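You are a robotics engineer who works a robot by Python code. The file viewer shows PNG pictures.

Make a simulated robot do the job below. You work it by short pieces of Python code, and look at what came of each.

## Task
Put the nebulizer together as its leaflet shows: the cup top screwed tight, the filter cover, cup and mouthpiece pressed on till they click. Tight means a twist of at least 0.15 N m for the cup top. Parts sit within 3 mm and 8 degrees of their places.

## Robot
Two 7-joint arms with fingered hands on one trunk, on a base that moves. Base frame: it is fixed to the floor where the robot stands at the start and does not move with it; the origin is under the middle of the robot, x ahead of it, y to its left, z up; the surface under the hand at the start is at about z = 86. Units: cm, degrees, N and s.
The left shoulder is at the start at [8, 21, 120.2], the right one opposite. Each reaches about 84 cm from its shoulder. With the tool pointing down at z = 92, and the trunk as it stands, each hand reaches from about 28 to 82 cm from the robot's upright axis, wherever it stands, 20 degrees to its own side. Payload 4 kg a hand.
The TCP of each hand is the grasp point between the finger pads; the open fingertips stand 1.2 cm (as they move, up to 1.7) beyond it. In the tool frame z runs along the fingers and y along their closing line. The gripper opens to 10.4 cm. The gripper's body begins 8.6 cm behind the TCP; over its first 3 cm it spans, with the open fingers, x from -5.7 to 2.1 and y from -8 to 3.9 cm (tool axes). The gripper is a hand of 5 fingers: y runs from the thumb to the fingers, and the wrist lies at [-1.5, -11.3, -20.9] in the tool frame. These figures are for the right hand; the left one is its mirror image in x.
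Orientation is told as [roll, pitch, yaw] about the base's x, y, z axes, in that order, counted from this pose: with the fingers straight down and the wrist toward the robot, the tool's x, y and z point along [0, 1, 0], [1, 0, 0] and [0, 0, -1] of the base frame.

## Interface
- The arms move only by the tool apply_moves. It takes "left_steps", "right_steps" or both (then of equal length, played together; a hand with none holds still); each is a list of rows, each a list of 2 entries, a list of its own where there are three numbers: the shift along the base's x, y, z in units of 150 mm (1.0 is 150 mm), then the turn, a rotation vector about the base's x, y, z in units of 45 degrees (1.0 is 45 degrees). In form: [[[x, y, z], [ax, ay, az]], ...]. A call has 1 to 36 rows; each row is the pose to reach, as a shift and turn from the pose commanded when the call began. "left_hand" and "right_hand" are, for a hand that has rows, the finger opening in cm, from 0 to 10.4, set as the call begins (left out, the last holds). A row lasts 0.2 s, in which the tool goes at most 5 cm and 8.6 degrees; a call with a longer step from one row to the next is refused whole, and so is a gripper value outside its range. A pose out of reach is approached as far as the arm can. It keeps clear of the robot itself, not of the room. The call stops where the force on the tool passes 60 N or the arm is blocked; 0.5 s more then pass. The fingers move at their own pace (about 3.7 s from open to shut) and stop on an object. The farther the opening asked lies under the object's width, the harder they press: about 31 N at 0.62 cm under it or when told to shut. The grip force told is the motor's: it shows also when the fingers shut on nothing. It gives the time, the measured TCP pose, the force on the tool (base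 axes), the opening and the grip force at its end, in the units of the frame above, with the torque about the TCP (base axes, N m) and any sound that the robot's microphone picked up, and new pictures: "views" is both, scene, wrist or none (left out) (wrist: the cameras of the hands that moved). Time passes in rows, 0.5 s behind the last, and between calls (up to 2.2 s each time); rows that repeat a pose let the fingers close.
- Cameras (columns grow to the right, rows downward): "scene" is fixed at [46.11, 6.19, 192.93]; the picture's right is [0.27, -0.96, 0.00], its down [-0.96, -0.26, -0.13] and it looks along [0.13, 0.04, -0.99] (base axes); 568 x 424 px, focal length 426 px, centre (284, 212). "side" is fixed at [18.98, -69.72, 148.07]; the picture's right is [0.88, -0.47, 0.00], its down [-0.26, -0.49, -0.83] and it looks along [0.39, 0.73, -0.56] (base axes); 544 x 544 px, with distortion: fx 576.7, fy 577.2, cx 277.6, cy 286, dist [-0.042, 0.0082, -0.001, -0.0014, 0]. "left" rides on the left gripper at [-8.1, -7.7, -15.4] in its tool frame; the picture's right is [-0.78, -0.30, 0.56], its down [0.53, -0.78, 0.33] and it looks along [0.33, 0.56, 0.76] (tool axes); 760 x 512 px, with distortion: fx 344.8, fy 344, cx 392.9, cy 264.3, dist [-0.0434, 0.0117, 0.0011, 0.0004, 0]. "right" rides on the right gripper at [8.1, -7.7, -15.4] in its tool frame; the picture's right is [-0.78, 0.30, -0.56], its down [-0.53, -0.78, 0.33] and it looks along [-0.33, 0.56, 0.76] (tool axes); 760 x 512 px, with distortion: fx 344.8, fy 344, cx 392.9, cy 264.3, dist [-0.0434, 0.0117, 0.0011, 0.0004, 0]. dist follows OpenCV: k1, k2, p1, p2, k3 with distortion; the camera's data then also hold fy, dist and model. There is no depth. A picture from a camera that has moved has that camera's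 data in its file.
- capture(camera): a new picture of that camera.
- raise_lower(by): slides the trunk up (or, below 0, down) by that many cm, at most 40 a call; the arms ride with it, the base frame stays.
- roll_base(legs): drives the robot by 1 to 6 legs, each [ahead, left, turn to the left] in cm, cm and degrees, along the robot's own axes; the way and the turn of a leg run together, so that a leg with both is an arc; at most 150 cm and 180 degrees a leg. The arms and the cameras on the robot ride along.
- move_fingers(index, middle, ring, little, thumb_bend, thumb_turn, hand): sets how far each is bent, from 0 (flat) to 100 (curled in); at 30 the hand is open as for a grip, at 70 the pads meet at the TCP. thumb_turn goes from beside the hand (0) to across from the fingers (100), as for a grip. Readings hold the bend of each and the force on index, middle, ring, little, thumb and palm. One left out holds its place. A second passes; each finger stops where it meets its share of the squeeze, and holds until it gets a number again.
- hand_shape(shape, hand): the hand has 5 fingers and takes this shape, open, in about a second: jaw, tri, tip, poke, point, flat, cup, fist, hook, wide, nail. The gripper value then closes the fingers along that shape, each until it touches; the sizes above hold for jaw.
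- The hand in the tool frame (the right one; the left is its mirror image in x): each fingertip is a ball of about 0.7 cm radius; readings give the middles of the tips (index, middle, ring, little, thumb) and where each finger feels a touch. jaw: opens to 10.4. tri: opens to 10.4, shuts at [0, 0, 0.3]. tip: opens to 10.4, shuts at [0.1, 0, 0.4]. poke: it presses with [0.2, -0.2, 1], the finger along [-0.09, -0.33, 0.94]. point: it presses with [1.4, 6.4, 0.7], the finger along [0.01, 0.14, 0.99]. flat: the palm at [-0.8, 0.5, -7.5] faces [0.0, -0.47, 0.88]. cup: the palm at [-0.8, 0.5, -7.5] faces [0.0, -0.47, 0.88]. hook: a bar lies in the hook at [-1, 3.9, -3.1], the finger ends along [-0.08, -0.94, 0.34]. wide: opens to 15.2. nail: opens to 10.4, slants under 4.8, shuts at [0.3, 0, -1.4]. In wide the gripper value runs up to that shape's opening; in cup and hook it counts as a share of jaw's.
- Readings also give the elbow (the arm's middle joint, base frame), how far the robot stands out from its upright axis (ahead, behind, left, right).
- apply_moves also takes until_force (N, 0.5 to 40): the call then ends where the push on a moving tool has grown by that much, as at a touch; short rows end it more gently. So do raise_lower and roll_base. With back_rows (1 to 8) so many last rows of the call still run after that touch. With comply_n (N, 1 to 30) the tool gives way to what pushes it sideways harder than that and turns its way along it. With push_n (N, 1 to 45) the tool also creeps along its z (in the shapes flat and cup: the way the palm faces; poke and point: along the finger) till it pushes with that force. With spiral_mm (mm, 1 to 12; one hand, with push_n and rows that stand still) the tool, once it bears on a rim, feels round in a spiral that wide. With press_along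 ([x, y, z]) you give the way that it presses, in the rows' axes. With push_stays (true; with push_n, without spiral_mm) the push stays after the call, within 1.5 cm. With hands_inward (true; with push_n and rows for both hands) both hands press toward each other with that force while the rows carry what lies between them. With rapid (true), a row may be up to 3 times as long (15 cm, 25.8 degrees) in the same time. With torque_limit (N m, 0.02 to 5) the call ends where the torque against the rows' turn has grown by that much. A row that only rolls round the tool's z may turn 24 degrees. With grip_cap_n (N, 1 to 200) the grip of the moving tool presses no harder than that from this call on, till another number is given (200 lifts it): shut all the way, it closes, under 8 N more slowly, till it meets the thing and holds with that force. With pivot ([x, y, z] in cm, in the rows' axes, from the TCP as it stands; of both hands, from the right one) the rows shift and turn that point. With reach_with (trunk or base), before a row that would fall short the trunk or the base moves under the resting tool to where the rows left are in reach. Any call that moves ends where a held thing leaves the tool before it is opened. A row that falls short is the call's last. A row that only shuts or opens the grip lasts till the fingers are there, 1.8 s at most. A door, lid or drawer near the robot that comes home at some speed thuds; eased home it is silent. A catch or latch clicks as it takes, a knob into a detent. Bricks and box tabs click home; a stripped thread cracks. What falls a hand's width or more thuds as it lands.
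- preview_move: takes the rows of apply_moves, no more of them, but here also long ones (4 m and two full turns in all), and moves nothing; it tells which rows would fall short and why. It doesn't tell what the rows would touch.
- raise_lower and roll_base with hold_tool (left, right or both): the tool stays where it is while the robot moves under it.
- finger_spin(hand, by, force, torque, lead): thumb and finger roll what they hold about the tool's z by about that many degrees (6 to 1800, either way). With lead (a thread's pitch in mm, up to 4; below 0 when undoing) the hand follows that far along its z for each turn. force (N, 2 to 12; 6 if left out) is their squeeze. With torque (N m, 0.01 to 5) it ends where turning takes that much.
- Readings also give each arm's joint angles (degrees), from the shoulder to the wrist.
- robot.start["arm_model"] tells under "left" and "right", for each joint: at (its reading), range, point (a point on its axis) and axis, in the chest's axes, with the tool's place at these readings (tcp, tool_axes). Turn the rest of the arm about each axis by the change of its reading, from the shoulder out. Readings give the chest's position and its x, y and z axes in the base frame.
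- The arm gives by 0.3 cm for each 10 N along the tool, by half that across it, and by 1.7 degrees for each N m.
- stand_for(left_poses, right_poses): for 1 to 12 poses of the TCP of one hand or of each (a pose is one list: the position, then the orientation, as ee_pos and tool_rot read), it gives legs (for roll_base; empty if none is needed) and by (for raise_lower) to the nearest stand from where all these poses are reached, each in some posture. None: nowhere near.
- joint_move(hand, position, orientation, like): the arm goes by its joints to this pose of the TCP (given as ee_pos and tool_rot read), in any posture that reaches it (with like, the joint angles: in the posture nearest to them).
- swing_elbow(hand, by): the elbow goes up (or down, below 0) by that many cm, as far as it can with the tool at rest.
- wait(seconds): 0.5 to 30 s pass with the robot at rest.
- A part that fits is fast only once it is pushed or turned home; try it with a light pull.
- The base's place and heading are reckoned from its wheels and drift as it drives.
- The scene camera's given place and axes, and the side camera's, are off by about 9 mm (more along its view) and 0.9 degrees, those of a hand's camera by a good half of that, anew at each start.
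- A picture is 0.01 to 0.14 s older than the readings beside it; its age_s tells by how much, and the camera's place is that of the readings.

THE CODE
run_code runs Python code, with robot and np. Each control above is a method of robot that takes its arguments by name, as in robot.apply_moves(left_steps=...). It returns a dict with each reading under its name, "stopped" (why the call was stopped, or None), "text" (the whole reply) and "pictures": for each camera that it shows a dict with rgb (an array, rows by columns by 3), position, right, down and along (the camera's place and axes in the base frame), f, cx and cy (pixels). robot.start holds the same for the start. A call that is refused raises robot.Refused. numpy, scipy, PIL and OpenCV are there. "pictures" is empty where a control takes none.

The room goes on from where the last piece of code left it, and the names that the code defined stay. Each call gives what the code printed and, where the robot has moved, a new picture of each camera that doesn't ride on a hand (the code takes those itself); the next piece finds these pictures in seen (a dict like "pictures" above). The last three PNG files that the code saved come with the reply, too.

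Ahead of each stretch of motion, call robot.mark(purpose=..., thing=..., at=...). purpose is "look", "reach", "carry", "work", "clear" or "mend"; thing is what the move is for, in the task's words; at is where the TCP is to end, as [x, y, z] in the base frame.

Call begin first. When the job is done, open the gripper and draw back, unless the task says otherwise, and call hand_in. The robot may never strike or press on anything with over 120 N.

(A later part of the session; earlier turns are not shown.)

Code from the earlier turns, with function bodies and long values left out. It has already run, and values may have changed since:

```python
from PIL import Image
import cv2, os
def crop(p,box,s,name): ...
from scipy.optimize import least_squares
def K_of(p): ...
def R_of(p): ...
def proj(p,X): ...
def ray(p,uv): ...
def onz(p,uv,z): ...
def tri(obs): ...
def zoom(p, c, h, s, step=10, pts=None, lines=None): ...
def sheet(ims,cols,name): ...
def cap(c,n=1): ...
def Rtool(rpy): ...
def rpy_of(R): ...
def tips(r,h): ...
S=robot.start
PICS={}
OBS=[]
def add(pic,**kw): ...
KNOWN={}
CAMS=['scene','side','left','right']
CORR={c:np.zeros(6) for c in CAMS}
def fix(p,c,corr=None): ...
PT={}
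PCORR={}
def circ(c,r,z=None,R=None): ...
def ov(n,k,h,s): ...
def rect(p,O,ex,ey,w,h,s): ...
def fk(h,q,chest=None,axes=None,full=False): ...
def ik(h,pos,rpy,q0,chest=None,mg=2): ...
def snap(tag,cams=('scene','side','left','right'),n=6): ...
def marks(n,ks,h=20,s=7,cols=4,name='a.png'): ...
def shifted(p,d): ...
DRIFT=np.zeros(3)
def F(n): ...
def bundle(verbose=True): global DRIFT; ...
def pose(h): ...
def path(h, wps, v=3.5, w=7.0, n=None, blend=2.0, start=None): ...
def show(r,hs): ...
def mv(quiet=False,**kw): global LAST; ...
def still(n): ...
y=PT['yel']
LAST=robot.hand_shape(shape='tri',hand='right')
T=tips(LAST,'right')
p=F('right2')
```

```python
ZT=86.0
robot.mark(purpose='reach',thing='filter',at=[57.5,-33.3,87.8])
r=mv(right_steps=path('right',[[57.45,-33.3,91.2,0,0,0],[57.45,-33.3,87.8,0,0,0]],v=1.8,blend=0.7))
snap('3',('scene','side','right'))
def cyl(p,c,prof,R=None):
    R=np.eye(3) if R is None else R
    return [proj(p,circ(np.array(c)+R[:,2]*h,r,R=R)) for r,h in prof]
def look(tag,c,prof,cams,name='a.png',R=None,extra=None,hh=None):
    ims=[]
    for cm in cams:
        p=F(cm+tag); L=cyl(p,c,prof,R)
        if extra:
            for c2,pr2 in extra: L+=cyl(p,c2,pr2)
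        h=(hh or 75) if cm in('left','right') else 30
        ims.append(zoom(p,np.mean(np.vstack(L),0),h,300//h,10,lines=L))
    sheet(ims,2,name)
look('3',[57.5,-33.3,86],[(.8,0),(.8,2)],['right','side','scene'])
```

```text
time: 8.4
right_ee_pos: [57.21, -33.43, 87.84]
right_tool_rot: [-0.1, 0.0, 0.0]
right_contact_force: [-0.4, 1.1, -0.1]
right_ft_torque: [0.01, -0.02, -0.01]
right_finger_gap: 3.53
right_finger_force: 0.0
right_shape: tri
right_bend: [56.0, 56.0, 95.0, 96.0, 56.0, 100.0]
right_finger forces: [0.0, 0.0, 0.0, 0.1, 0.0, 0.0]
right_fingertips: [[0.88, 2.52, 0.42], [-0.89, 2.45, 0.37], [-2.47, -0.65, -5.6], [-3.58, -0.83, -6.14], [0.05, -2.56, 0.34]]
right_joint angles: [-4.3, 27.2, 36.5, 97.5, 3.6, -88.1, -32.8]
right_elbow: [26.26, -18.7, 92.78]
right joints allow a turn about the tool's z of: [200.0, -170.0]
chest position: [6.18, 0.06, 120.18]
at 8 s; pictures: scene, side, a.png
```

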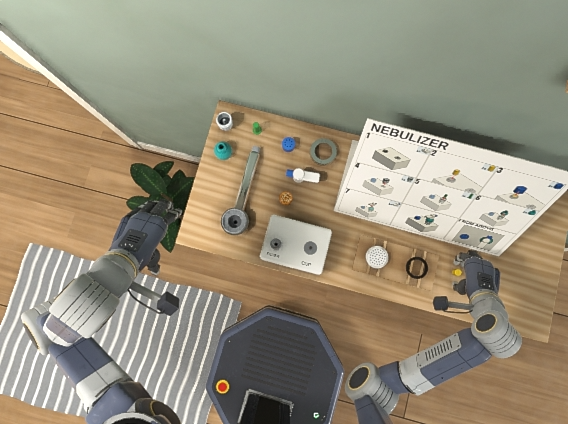

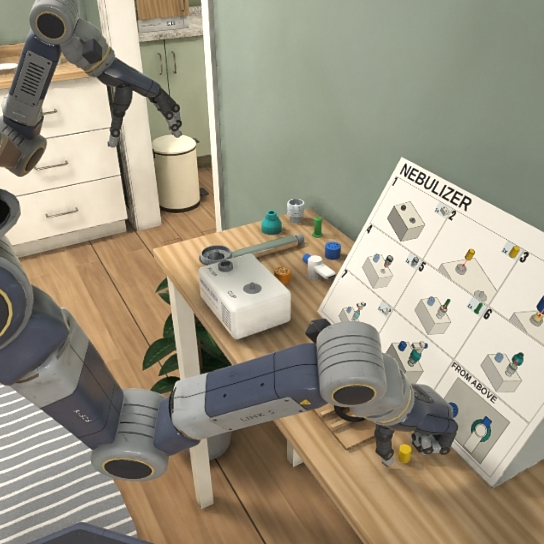

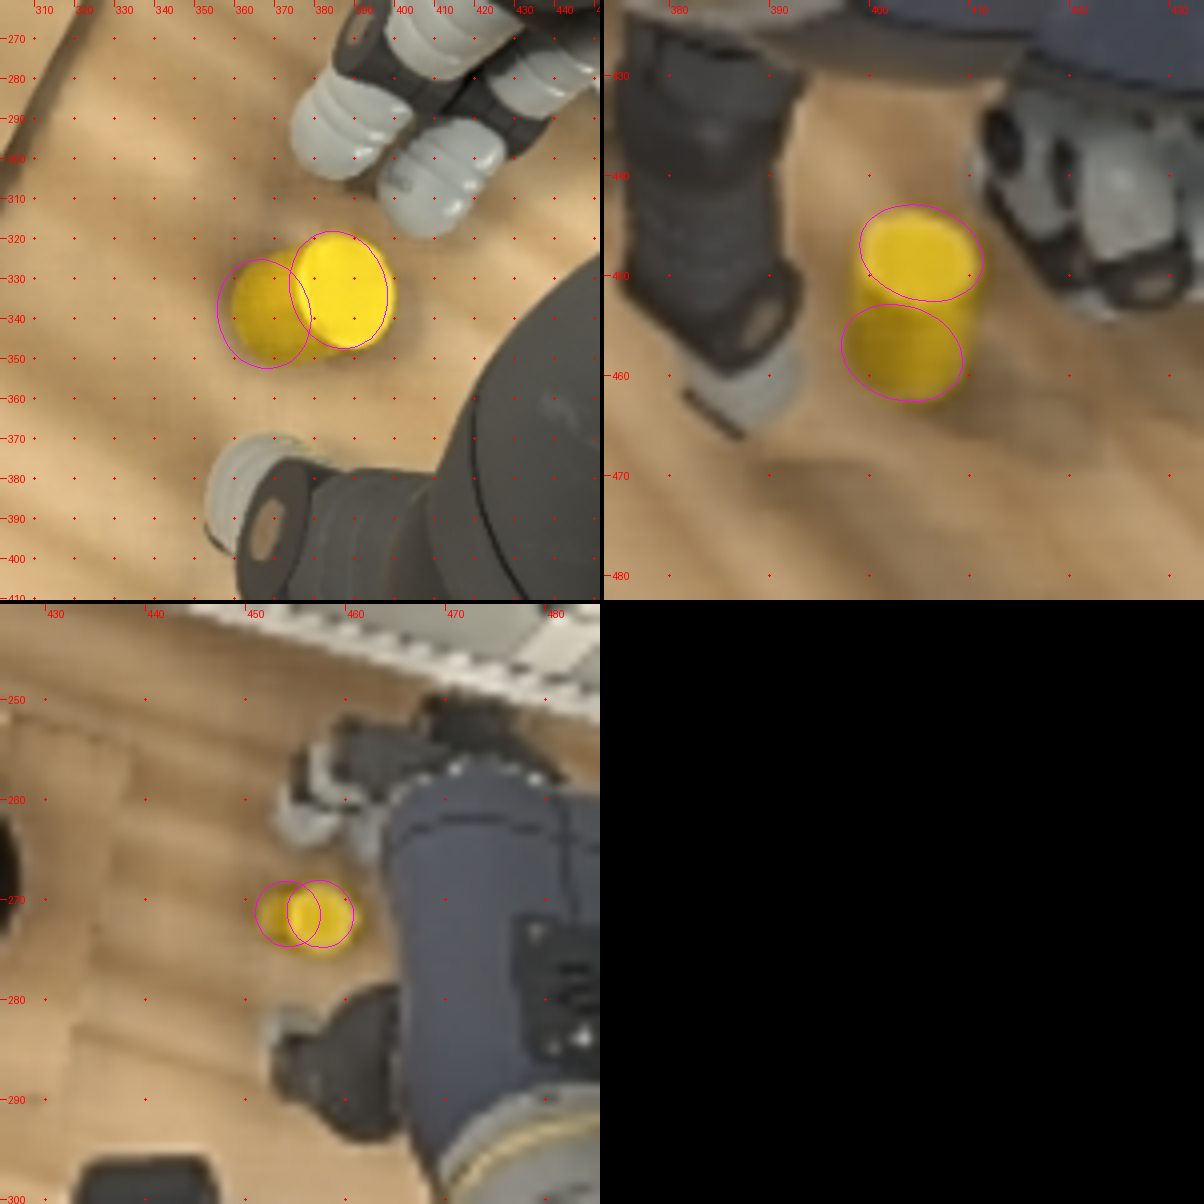

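```python
r=mv(right_steps=still(4),right_hand=0,grip_cap_n=8)
snap('4',('scene','side','right'))
look('4',[57.45,-33.42,86],[(.8,0),(.8,2)],['right','side'])
```

```text
time: 10.6
right_ee_pos: [57.23, -33.39, 87.85]
right_tool_rot: [0.3, 0.3, 0.0]
right_contact_force: [-0.5, -0.5, -0.2]
right_mean force: [0.06, 0.08, -0.02]
right_ft_torque: [0.0, -0.01, -0.01]
right_finger_gap: 0.85
right_finger_force: 8.2
right_shape: tri
right_bend: [65.0, 69.0, 100.0, 100.0, 66.0, 100.0]
right_finger forces: [4.3, 3.6, 0.0, 0.1, 7.1, 0.0]
right_fingertips: [[0.88, 1.25, 0.42], [-0.91, 0.91, 0.27], [-2.39, -0.7, -6.28], [-3.6, -0.83, -6.81], [0.12, -1.09, 0.3]]
right_touch: [[0.61, 0.95, 0.36], [-0.46, 0.64, 0.41], -, -, [0.09, -0.7, 0.34]]
right_joint angles: [-4.1, 27.5, 36.6, 97.3, 3.8, -88.5, -32.7]
right_elbow: [26.48, -18.79, 92.71]
right joints allow a turn about the tool's z of: [200.0, -170.0]
chest position: [6.18, 0.06, 120.18]
at 11 s; pictures: scene, side, a.png
```

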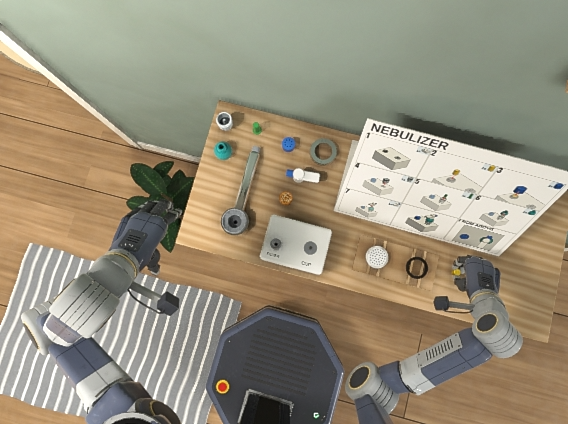

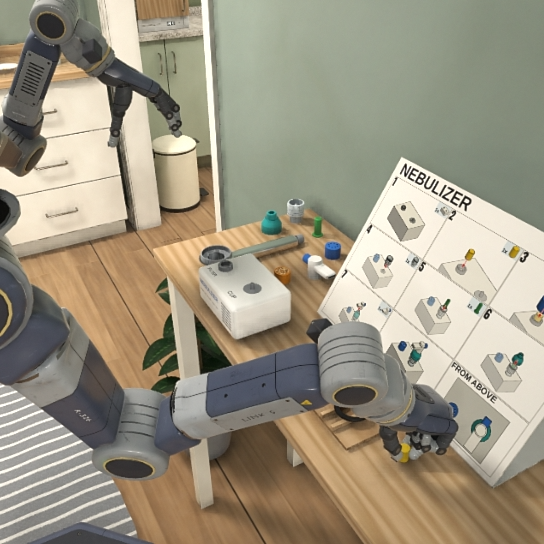

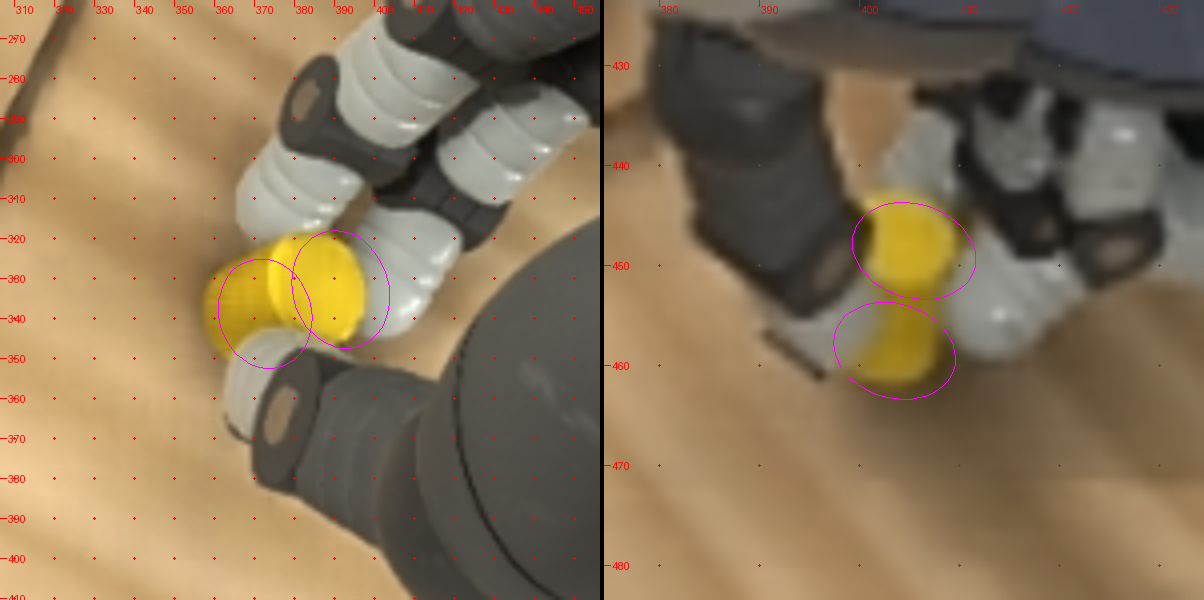

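```python
off=np.array([0.23,0.15,0]); Rp_=Rtool([0,0,30])
t=np.array([51.62,10.72,96.4])-Rp_@off
robot.mark(purpose='carry',thing='filter',at=[t[0],t[1],94.8])
p0,_=pose('right')
rows=path('right',[[p0[0]-1,p0[1]+1,97,0,0,0],[52.5,-5,100,0,0,22],[t[0],t[1],100,0,0,30],[t[0],t[1],t[2],0,0,30]],blend=1.8)
print(len(rows),robot.preview_move(right_steps=rows)['text'])
r=mv(right_steps=rows)
snap('5')
def held(h,off):
    p,o=pose(h); return p+Rtool(o)@np.array(off)
look('5',held('right',[.23,.15,1.85]),[(.8,0),(.8,2)],['right','side','left','scene'],extra=[([51.62,10.72,92.95],[(1.25,0),(1.25,.9),(.9,.9)])])
p=F('right5'); zoom(p,(380,256),(380,256),2,0,pts=proj(p,np.vstack([list(PT.values()),tips(LAST,'right')]))).save('b.png')
```

```text
19 every row is in reach
right fingertips at the last pose, as now bent (base frame): [[52.4, 11.8, 96.1], [52.9, 10.1, 96.2], [52.3, 8.0, 102.8], [52.8, 6.9, 103.3], [50.7, 10.0, 96.2]]
time: 15.4
right_ee_pos: [51.56, 10.33, 96.42]
right_tool_rot: [0.3, 0.0, 29.8]
right_contact_force: [-1.0, -0.4, -0.1]
right_ft_torque: [0.0, 0.0, 0.01]
right_finger_gap: 0.81
right_finger_force: 7.9
right_shape: tri
right_bend: [66.0, 69.0, 100.0, 100.0, 67.0, 100.0]
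right_finger forces: [5.7, 3.7, 0.0, 0.1, 7.1, 0.1]
right_fingertips: [[0.85, 1.3, 0.4], [-0.86, 0.95, 0.39], [-2.61, -0.51, -6.54], [-3.67, -0.54, -7.02], [0.03, -1.12, 0.31]]
right_touch: [[0.56, 0.79, 0.35], [-0.5, 0.64, 0.39], -, -, [0.07, -0.6, 0.3]]
right_joint angles: [-48.5, 38.3, 10.9, 95.8, -11.3, -95.9, 2.8]
right_elbow: [24.99, -7.75, 95.56]
right joints allow a turn about the tool's z of: [130.0, -140.0]
chest position: [6.27, 0.35, 120.17]
at 15 s; pictures: scene, side, a.png, b.png
```

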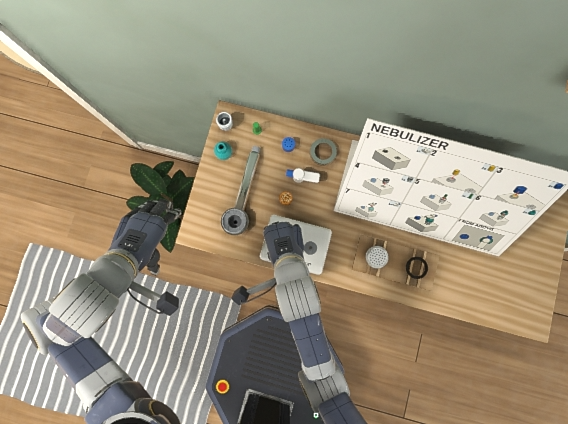

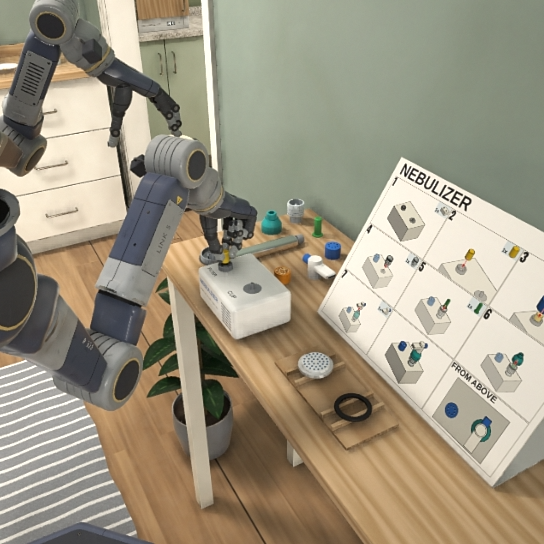

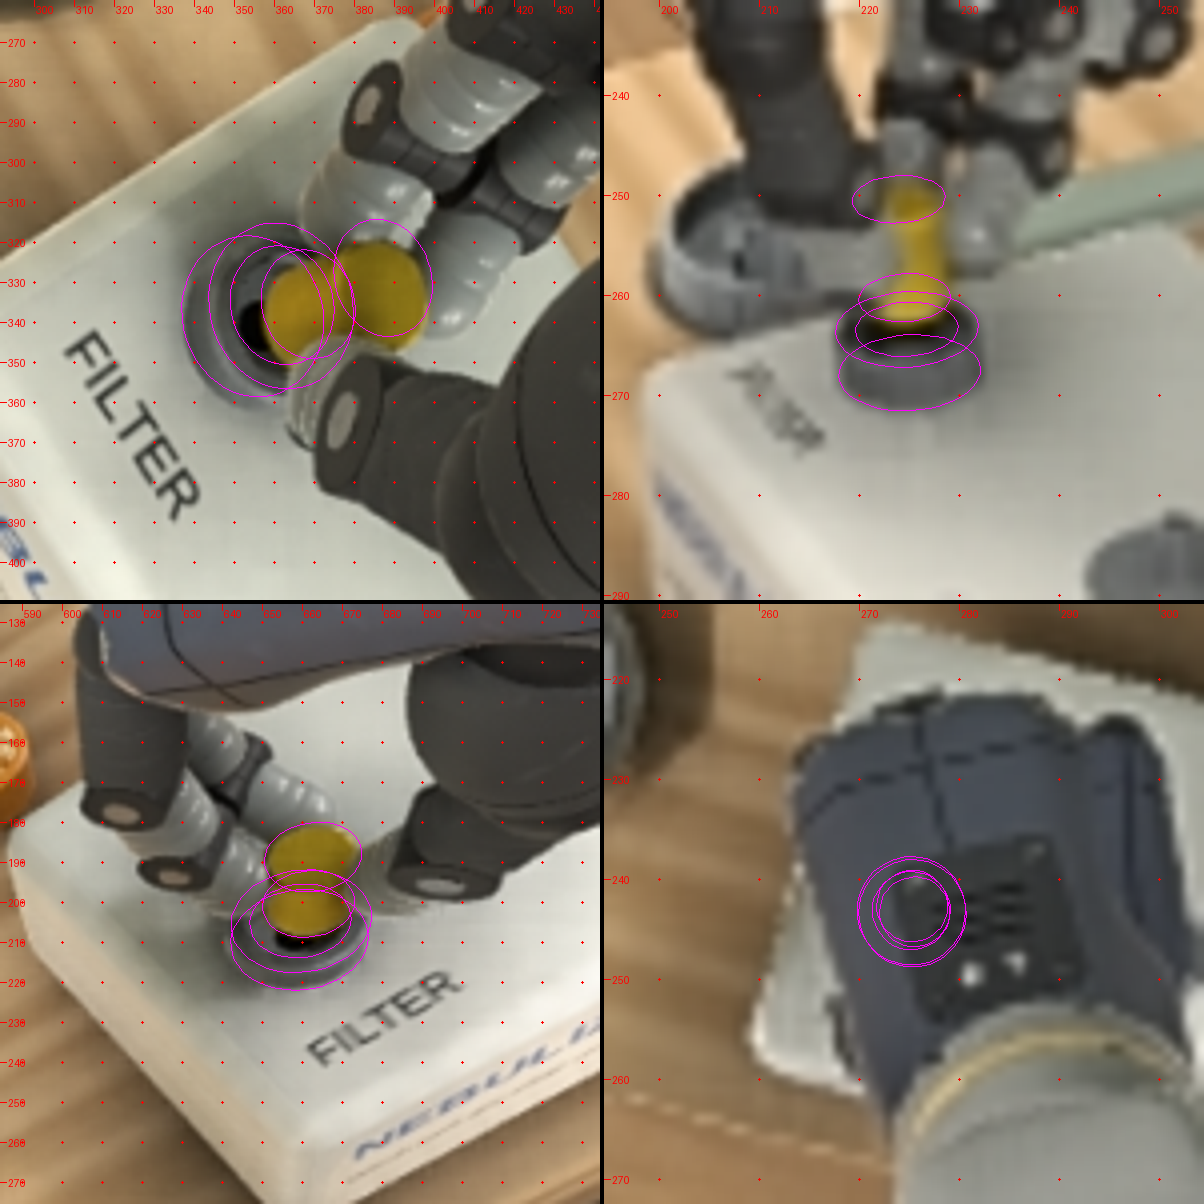

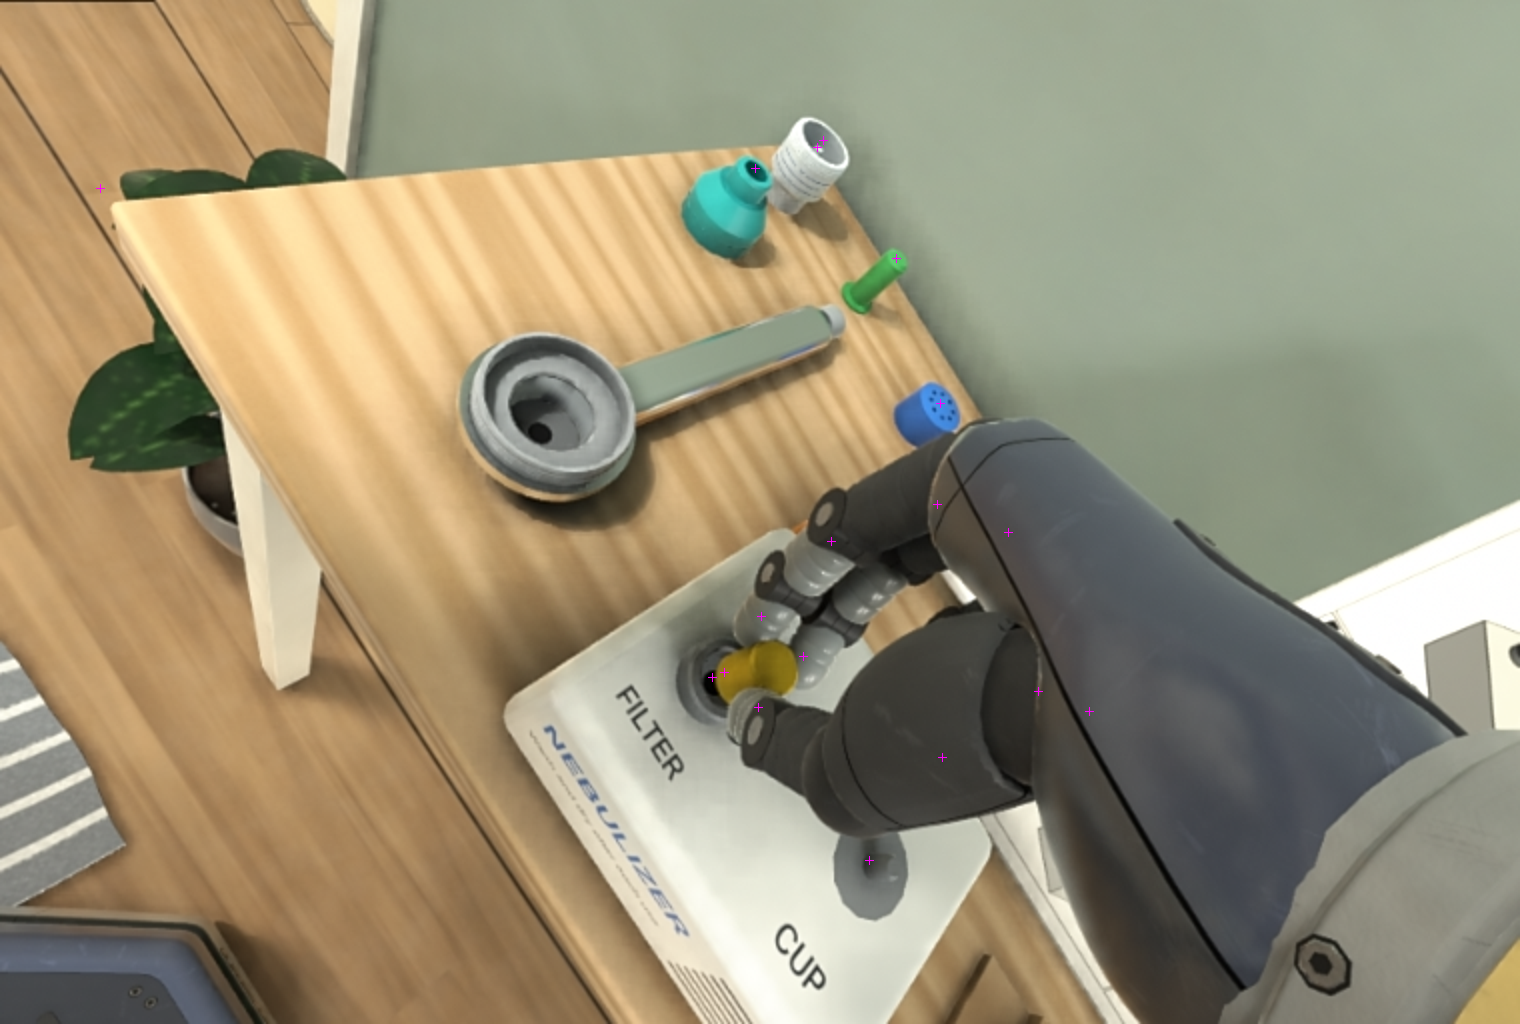

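```python
marks('right5',['disc','cover','green','teal','cuprim','ftop'],33,6,3,'a.png')
sheet([zoom(F('right5'),(370,335),40,8,5),zoom(F('left5'),(660,200),32,10,5),zoom(F('side5'),(225,260),16,20,5)],2,'b.png')
```

```text
at 15 s; pictures: a.png, b.png
```

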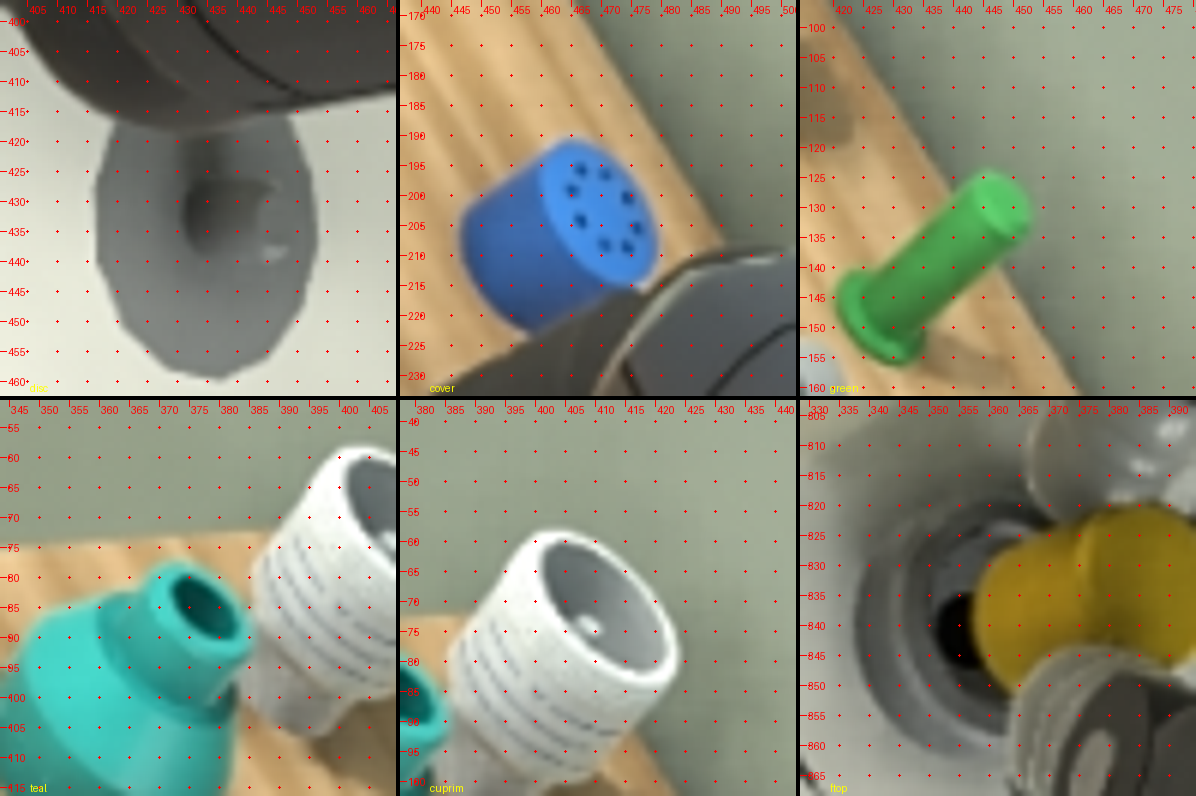

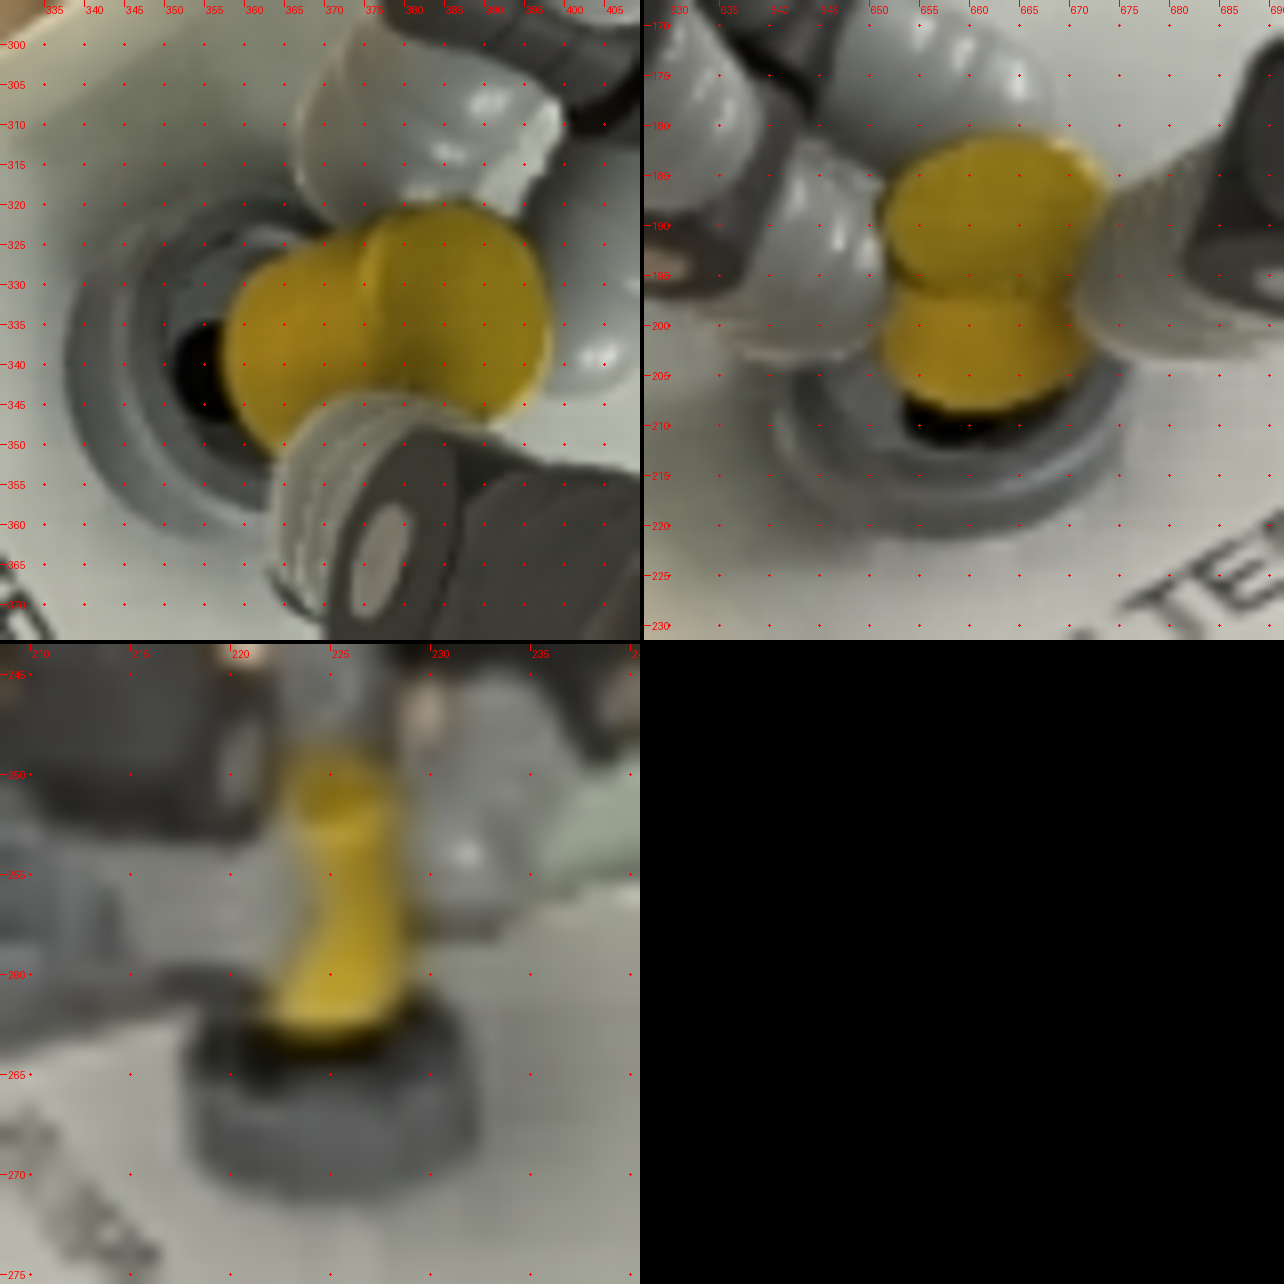

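```python
import inspect
def transfer(src,dst,keys=None,h=14,srch=8):
    a=cv2.cvtColor(PICS[src][1]['rgb'],cv2.COLOR_RGB2GRAY).astype(np.float32); b=cv2.cvtColor(PICS[dst][1]['rgb'],cv2.COLOR_RGB2GRAY).astype(np.float32)
    for o in [o for o in OBS if o[0]==src and (keys is None or o[1] in keys)]:
        u,v=np.round(o[2]).astype(int)
        if min(u,v)<h+srch or u+h+srch>=a.shape[1] or v+h+srch>=a.shape[0]: continue
        m=cv2.matchTemplate(b[v-h-srch:v+h+srch+1,u-h-srch:u+h+srch+1],a[v-h:v+h+1,u-h:u+h+1],cv2.TM_CCOEFF_NORMED)
        j,i=np.unravel_index(m.argmax(),m.shape)
        if m.max()<0.9 or i in(0,2*srch) or j in(0,2*srch): continue
        sub=lambda l,c,r:(l-r)/(2*(l-2*c+r))
        d=np.array([i-srch+sub(*m[j,i-1:i+2]),j-srch+sub(*m[j-1:j+2,i])])
        print(o[1],d,end='; '); OBS.append((dst,o[1],o[2]+d,o[3]))
    print()
transfer('left1','left5')
add('right5',disc=(434.8,432.3,.7),cover=(470.4,202.6),green=(448.1,129.6),teal=(377.6,85),cuprim=(411.8,70.8),noz=(408.8,74),fh=(356.3,341,.6),y5t=(386.2,334.1),y5b=(368.4,339.3,.6))
add('left5',y5t=(662.3,189),y5b=(661.4,200.8,.6)); add('side5',y5t=(225,251,.7),y5b=(224.8,260.6,.6))
PS=np.array([.08,.08,.06,.1,.1,.1])
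def bundle(verbose=True,only=None):
    global DRIFT
    names=sorted({o[1] for o in OBS if sum(1 for q in OBS if q[1]==o[1])>1 or o[1] in KNOWN})
    hp=[n for n in PICS if PICS[n][0] in('left','right') and any(o[0]==n for o in OBS)]
    X0=[KNOWN[n][0] if n in KNOWN else (PT[n] if n in PT else tri([(F(o[0]),o[2]) for o in OBS if o[1]==n])[0]) for n in names]
    x0=np.concatenate([np.concatenate([CORR[c] for c in CAMS]),np.concatenate([PCORR.get(n,np.zeros(6)) for n in hp]),np.ravel(X0),DRIFT])
    byp={}
    for o in OBS:
        if o[1] in names: byp.setdefault(o[0],[]).append(o)
    def res(x,show=False):
        k={c:x[6*i:6*i+6] for i,c in enumerate(CAMS)}; kp={n:x[24+6*i:30+6*i] for i,n in enumerate(hp)}
        X=dict(zip(names,x[24+6*len(hp):-3].reshape(-1,3))); r=[x[-3:]/[.3,.3,.3]]
        for c in CAMS:
            s=np.array([.5,.5,.8,.55,.55,.55])*(1 if c in('scene','side') else .55); r.append(k[c]/s)
        for n in hp: r.append(kp[n]/PS)
        for pn,os_ in byp.items():
            c,p=PICS[pn]
            if pn in('left0','right0'): p=shifted(p,x[-3:])
            q=fix(p,c,k[c]+kp.get(pn,0))
            e=proj(q,[X[o[1]] for o in os_])-np.array([o[2] for o in os_])
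            r.append((e/np.array([o[3] for o in os_])[:,None]).ravel())
            if show:
                bad=[(o[1],np.round(ee,1).tolist()) for o,ee in zip(os_,e) if np.abs(ee).max()>0.9]
                if only is None or bad: print(pn,'rms %.2f'%np.sqrt((e**2).mean()),bad,np.round(kp.get(pn,0),2))
        for n in names:
            if n in KNOWN: r.append((X[n]-KNOWN[n][0])/KNOWN[n][1])
        return np.concatenate(r)
    s=least_squares(res,x0,loss='soft_l1',f_scale=2,max_nfev=15)
    cov=np.linalg.inv(s.jac.T@s.jac); sd=np.sqrt(np.diag(cov))
    for i,c in enumerate(CAMS): CORR[c]=s.x[6*i:6*i+6]
    for i,n in enumerate(hp): PCORR[n]=s.x[24+6*i:30+6*i]
    o=24+6*len(hp); DRIFT=s.x[-3:]
    for i,n in enumerate(names): PT[n]=s.x[o+3*i:o+3*i+3]
    if verbose:
        res(s.x,True)
        for i,c in enumerate(CAMS): print(c,np.round(CORR[c],2),np.round(sd[6*i:6*i+6],2))
        for i,n in enumerate(names):
            if only is None or n in only: print(n,np.round(PT[n],2),np.round(sd[o+3*i:o+3*i+3],2))
bundle()
```

```text
cover [ 0.08 -0.04]; cuprim [ 0.29 -0.19]; noz [ 0.3 -0.2]; green [0.16 0.05]; teal [ 0.21 -0.21]; orange [-0.11 -0.19]; ring [0.06 0.04]; 
scene0 rms 0.16 [] 0
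side0 rms 0.17 [] 0
left0 rms 0.14 [] [-0.02 -0.02 -0.01 -0.    0.05  0.02]
right0 rms 0.17 [] [ 0.01 -0.01 -0.02  0.01 -0.02 -0.03]
left1 rms 0.14 [] [ 0.02 -0.02  0.02  0.02 -0.04  0.01]
right1 rms 0.14 [] [ 0.05 -0.01  0.01 -0.04 -0.03  0.06]
scene2 rms 0.08 [] 0
side2 rms 0.48 [('rt2', [0.9, -0.3])] 0
right2 rms 0.35 [] [-0.04  0.06  0.    0.03  0.01  0.01]
left5 rms 0.13 [] [ 0.02  0.02 -0.01 -0.01 -0.01 -0.01]
right5 rms 0.12 [] [-0.01 -0.08  0.   -0.02  0.01 -0.01]
side5 rms 0.51 [('y5t', [-0.4, 0.9])] 0
scene [-0.26  0.08  0.88 -0.29  0.36  0.52] [0.31 0.36 0.27 0.21 0.18 0.14]
side [-0.04  0.11  0.45  0.62 -0.08  0.03] [0.26 0.27 0.24 0.17 0.17 0.16]
left [ 0.35 -0.3  -0.09  0.05  0.02  0.15] [0.19 0.15 0.15 0.18 0.19 0.15]
right [ 0.16 -0.48 -0.02 -0.13 -0.22  0.31] [0.09 0.11 0.14 0.16 0.13 0.14]
L1 [ 78.97  -0.44 112.49] [0.16 0.12 0.14]
L2 [63.97 -0.66 86.44] [0.13 0.12 0.17]
L3 [ 64.14 -42.67  86.63] [0.14 0.13 0.19]
cover [77.11 14.83 88.42] [0.18 0.15 0.18]
cuprim [78.02 31.82 90.53] [0.21 0.19 0.21]
disc [52.98  2.7  93.  ] [0.11 0.11 0.15]
fh [51.66 10.64 92.96] [0.12 0.12 0.16]
ftop [51.61 10.66 93.82] [0.12 0.12 0.16]
green [78.96 23.8  89.95] [0.19 0.17 0.19]
lth0 [ 33.76  30.39 111.5 ] [0.19 0.24 0.21]
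mouth [69.93 10.23 89.81] [0.16 0.14 0.19]
noz [78.04 31.84 89.95] [0.21 0.2  0.21]
orange [63.61 11.67 88.2 ] [0.14 0.13 0.17]
plate [ 55.67 -13.7   88.56] [0.11 0.1  0.16]
ri2 [ 54.31 -31.88  91.01] [0.06 0.06 0.07]
ring [77.77  5.83 87.34] [0.18 0.14 0.2 ]
rm2 [ 54.25 -33.59  91.04] [0.06 0.06 0.06]
rt2 [ 49.19 -32.71  91.08] [0.06 0.06 0.07]
rth0 [ 52.94  -5.98 110.64] [0.19 0.23 0.19]
tc [45.25 34.87 86.55] [0.29 0.34 0.88]
teal [71.12 30.45 90.29] [0.2  0.18 0.21]
y5b [51.57 10.52 94.47] [0.13 0.12 0.17]
y5t [51.64 10.46 96.27] [0.13 0.12 0.18]
yel [ 51.88 -32.87  88.03] [0.13 0.12 0.2 ]
yel2 [ 57.46 -33.42  87.96] [0.14 0.13 0.21]
at 15 s; pictures: none, as the robot has not moved
```

```python
def rel(L): return [[(np.array(d[:3])/15).tolist(),(np.array(d[3:] if len(d)>3 else [0,0,0])/45).tolist()] for d in L]
r=mv(right_steps=rel([[.06,.14,-z] for z in(.2,.4,.6,.8,1.0,1.2,1.4,1.55)]),until_force=3)
snap('6')
look('6',held('right',[.23,.05,1.85]),[(.8,0),(.8,2)],['right','side','left'],extra=[([51.63,10.65,92.95],[(1.25,0),(1.25,.9)])])
```

```text
time: 17.3
right_ee_pos: [51.87, 10.45, 95.02]
right_tool_rot: [0.2, -0.3, 29.9]
right_contact_force: [0.8, 0.3, 2.8]
right_ft_torque: [-0.01, -0.07, 0.01]
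right_finger_gap: 0.81
right_finger_force: 8.2
right_shape: tri
right_bend: [66.0, 69.0, 100.0, 100.0, 67.0, 100.0]
right_finger forces: [5.6, 6.5, 0.0, 0.1, 7.3, 0.0]
right_fingertips: [[0.85, 1.3, 0.4], [-0.86, 0.95, 0.39], [-2.61, -0.51, -6.54], [-3.67, -0.54, -7.02], [0.03, -1.12, 0.31]]
right_touch: [[0.52, 0.83, 0.37], [-0.7, 0.61, 0.67], -, -, [0.09, -0.68, 0.28]]
right_joint angles: [-48.5, 36.6, 10.9, 94.9, -11.0, -93.3, 3.3]
right_elbow: [24.32, -8.52, 94.78]
right joints allow a turn about the tool's z of: [130.0, -140.0]
chest position: [6.24, 0.35, 120.17]
at 17 s; pictures: scene, side, a.png
```

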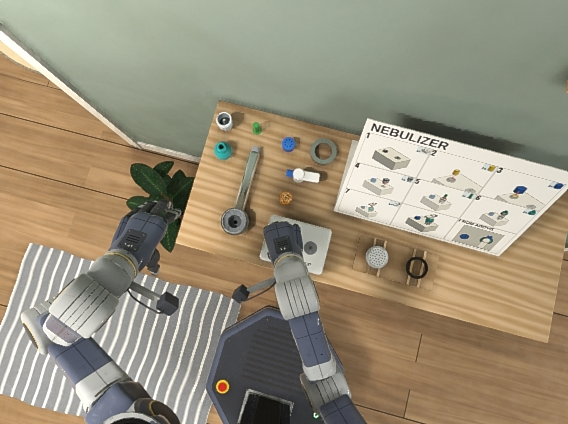

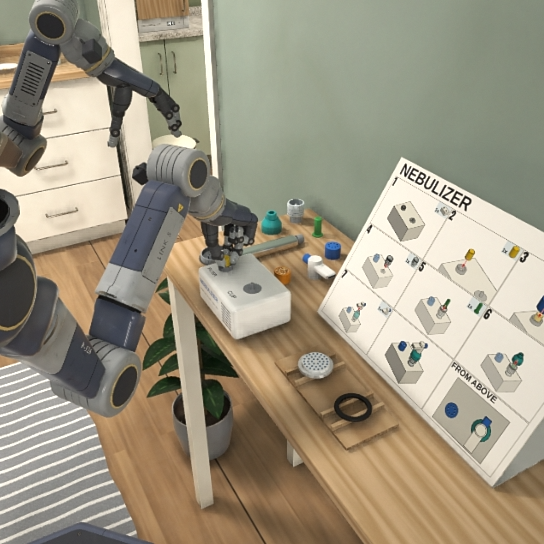

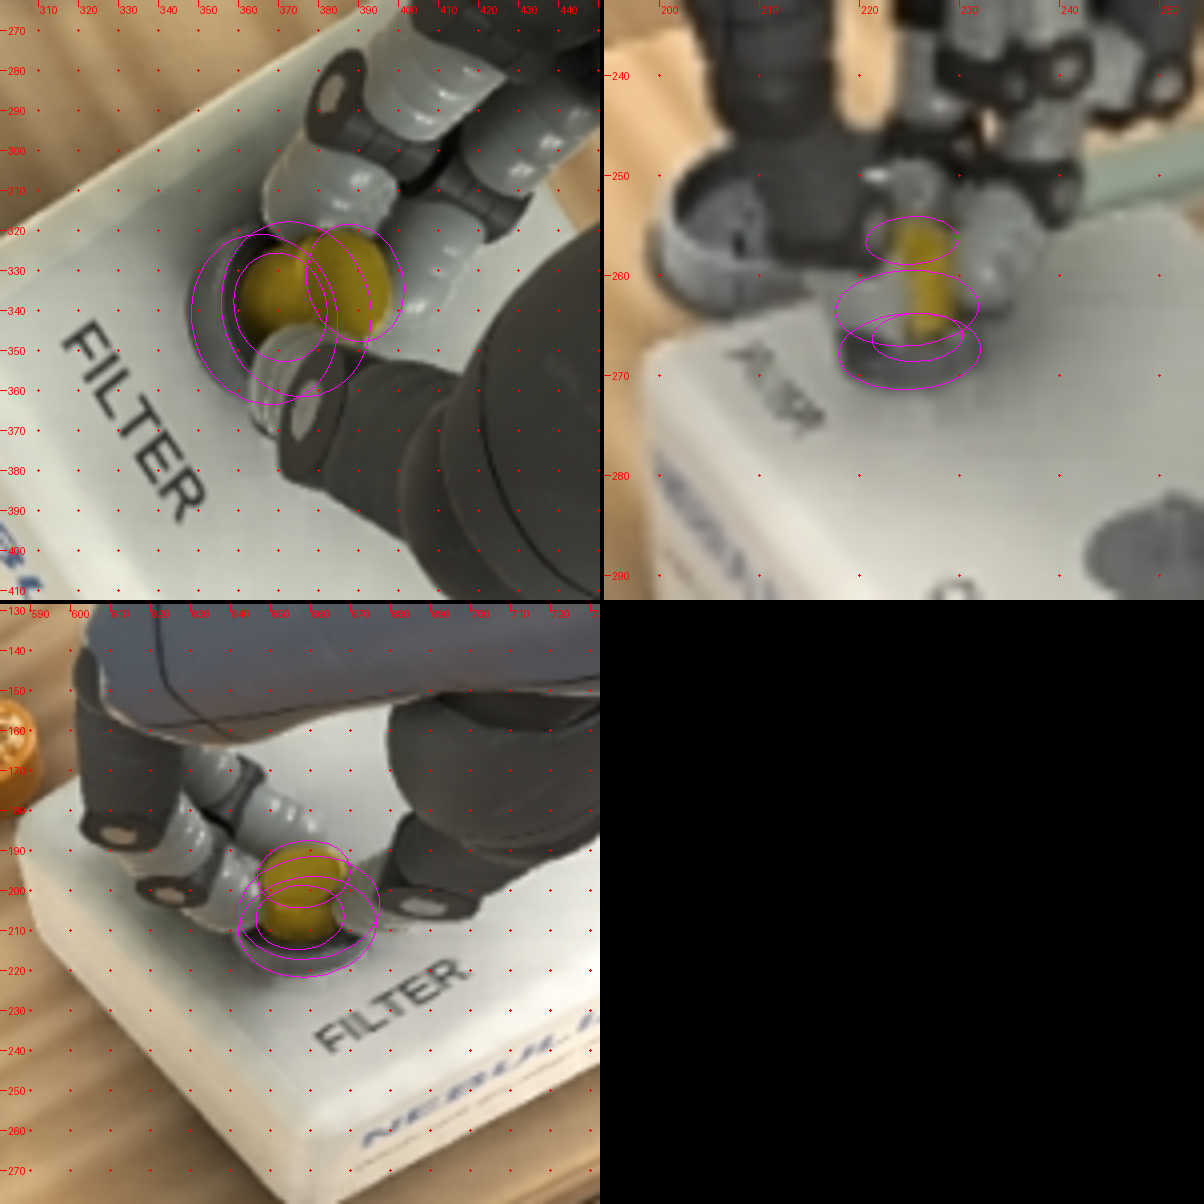

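```python
def camat(h,pos,rpy):
    p=dict(PICS[h+'0'][1]); R=Rtool(rpy); R00=Rtool(S[h+'_tool_rot']); D=R@R00.T
    p['position']=np.array(pos)+D@(p['position']-np.array(S[h+'_ee_pos']))
    for k in('right','down','along'): p[k]=D@p[k]
    return fix(p,h)
for c in ([54,-15,96,0,0,60],[54,-16,97,0,0,45],[56,-14,96,0,0,70],[52,-16,96,0,0,55]):
    p=camat('right',c[:3],c[3:]); q,e=ik('right',np.array(c[:3]),c[3:],np.array(LAST['right_joint angles']),LAST['chest position'])
    print(c,p['position'],proj(p,[[51.6,10.65,94],[53,2.7,94],[53,2.7,104],[77,14.8,88],[78,32,89]]).round().tolist(),q.round(),round(e,2),fk('right',q,LAST['chest position'],full=True)[2][3])
```

```text
[54, -15, 96, 0, 0, 60] [ 43.28 -17.26 111.69] [[310.0, 19.0], [332.0, 101.0], [414.0, -27.0], [466.0, 124.0], [453.0, 34.0]] [   8.   36.    0.   98.   37. -113.  -46.] 0.01 [ 29.64 -22.88  94.62]
[54, -16, 97, 0, 0, 45] [ 43.06 -15.41 112.69] [[214.0, -8.0], [262.0, 87.0], [321.0, -64.0], [406.0, 72.0], [374.0, -30.0]] [  -1.   34.   11.  105.   25. -113.  -39.] 0.0 [ 29.16 -20.12  94.26]
[56, -14, 96, 0, 0, 70] [ 45.84 -18.09 111.69] [[337.0, 37.0], [344.0, 113.0], [430.0, -8.0], [487.0, 159.0], [485.0, 75.0]] [   8.   41.   -2.   89.   41. -113.  -54.] 0.0 [ 31.84 -23.39  96.17]
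[52, -16, 96, 0, 0, 55] [ 41.13 -17.32 111.69] [[305.0, 10.0], [335.0, 93.0], [416.0, -35.0], [458.0, 105.0], [439.0, 13.0]] [  12.   32.   -3.  105.   38. -113.  -41.] 0.01 [ 27.8  -23.82  93.67]
at 17 s; pictures: none, as the robot has not moved
```

```python
for c in ([56,-16,97,0,-30,60],[58,-15,97,0,-30,65],[58,-16,97,0,-25,70],[56,-16,97,0,-30,50]):
    p=camat('right',c[:3],c[3:]); q,e=ik('right',np.array(c[:3]),c[3:],np.array(LAST['right_joint angles']),LAST['chest position'])
    pts=fk('right',q,LAST['chest position'],full=True)[2]
    print(c,p['position'],proj(p,[[51.6,10.65,94],[53,2.7,94],[53,2.7,104],[77,14.8,88],[78,32,89]]).round().tolist(),q.round(),round(e,2),pts[3],pts[5],proj(F('side0'),[p['position'],pts[5]]).round().tolist())
p0,o0=pose('right')
rows=path('right',[[p0[0],p0[1],100.5,0,0,30],[54,-6,101,0,-18,50],[57,-16,97.5,0,-30,62]],blend=1.5)
print(len(rows),robot.preview_move(right_steps=rows)['text'])
```

```text
[56, -16, 97, 0, -30, 60] [ 41.85 -24.2  106.93] [[225.0, 119.0], [252.0, 170.0], [319.0, 64.0], [363.0, 219.0], [338.0, 161.0]] [  -9.   32.   43.   95.   50. -109.  -67.] 0.0 [ 28.04 -17.1   93.89] [ 47.16 -34.31 109.45] [[265.0, 332.0], [358.0, 352.0]]
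[58, -15, 97, 0, -30, 65] [ 44.62 -24.41 106.93] [[228.0, 123.0], [248.0, 172.0], [316.0, 64.0], [372.0, 231.0], [351.0, 173.0]] [  -8.   37.   41.   87.   48. -110.  -71.] 0.0 [ 30.35 -17.14  95.25] [ 50.79 -34.01 109.45] [[288.0, 326.0], [385.0, 340.0]]
[58, -16, 97, 0, -25, 70] [ 45.8  -25.67 108.13] [[261.0, 113.0], [274.0, 159.0], [340.0, 57.0], [398.0, 224.0], [383.0, 166.0]] [  -0.   39.   29.   83.   49. -113.  -70.] 0.0 [ 31.57 -19.8   95.85] [ 52.87 -34.48 111.17] [[302.0, 320.0], [406.0, 323.0]]
[56, -16, 97, 0, -30, 50] [ 40.64 -21.62 106.93] [[173.0, 98.0], [214.0, 159.0], [282.0, 39.0], [330.0, 195.0], [296.0, 131.0]] [ -13.   25.   43.  103.   49. -100.  -60.] 0.0 [ 24.87 -16.85  92.45] [ 44.11 -32.5  109.45] [[246.0, 322.0], [322.0, 351.0]]
12 every row is in reach
right fingertips at the last pose, as now bent (base frame): [[56.7, -14.4, 97.7], [58.2, -15.5, 97.5], [57.3, -20.3, 102.9], [58.3, -21.1, 103.3], [56.5, -16.7, 96.6]]
at 17 s; pictures: scene, side
```

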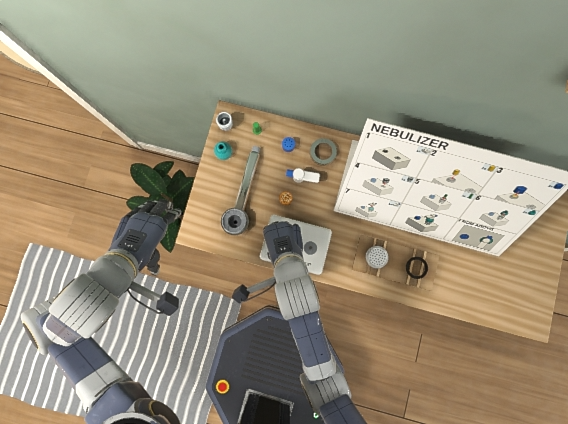

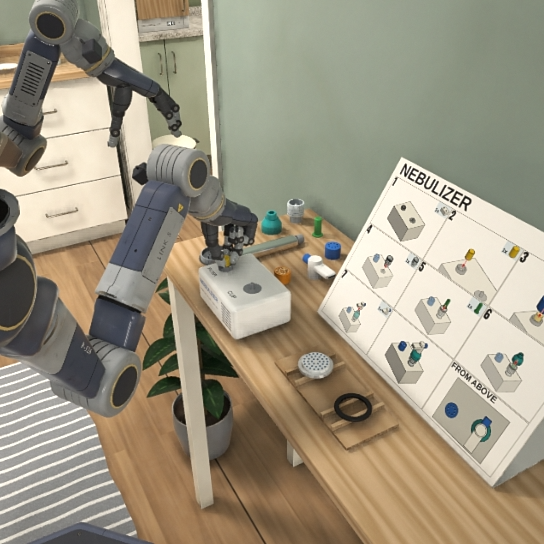

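```python
robot.mark(purpose='clear',thing='filter',at=[56,-16,97])
p0,o0=pose('right')
rows=still(4)+path('right',[[p0[0],p0[1],100.5,0,0,30],[54,-6,101,0,-18,50],[56,-16,97,0,-30,60]],blend=1.5)
r=mv(right_steps=rows,right_hand=3.6)
snap('7')
p=F('right7'); zoom(p,(380,256),(380,256),2,0,pts=proj(p,list(PT.values()))).save('b.png')
look('7',[51.63,10.65,92.95],[(.8,2),(1.25,0),(1.25,.9)],['right','side','left','scene'],hh=30)
```

```text
time: 22.6
right_ee_pos: [55.92, -16.04, 96.85]
right_tool_rot: [-0.4, -30.0, 59.9]
right_contact_force: [-0.3, 0.3, 0.1]
right_ft_torque: [-0.01, -0.03, 0.02]
right_finger_gap: 3.52
right_finger_force: 0.0
right_shape: tri
right_bend: [56.0, 56.0, 95.0, 96.0, 57.0, 100.0]
right_finger forces: [0.0, 0.0, 0.1, 0.1, 0.1, 0.1]
right_fingertips: [[0.97, 2.57, 0.38], [-0.9, 2.63, 0.36], [-2.49, -0.72, -5.53], [-3.69, -0.75, -6.22], [-0.06, -2.49, 0.23]]
right_joint angles: [-7.8, 29.7, 39.9, 96.5, 51.8, -107.5, -66.3]
right_elbow: [27.14, -18.07, 93.55]
right joints allow a turn about the tool's z of: [280.0, -150.0]
chest position: [6.2, 0.01, 120.32]
at 23 s; pictures: scene, side, b.png, a.png
```

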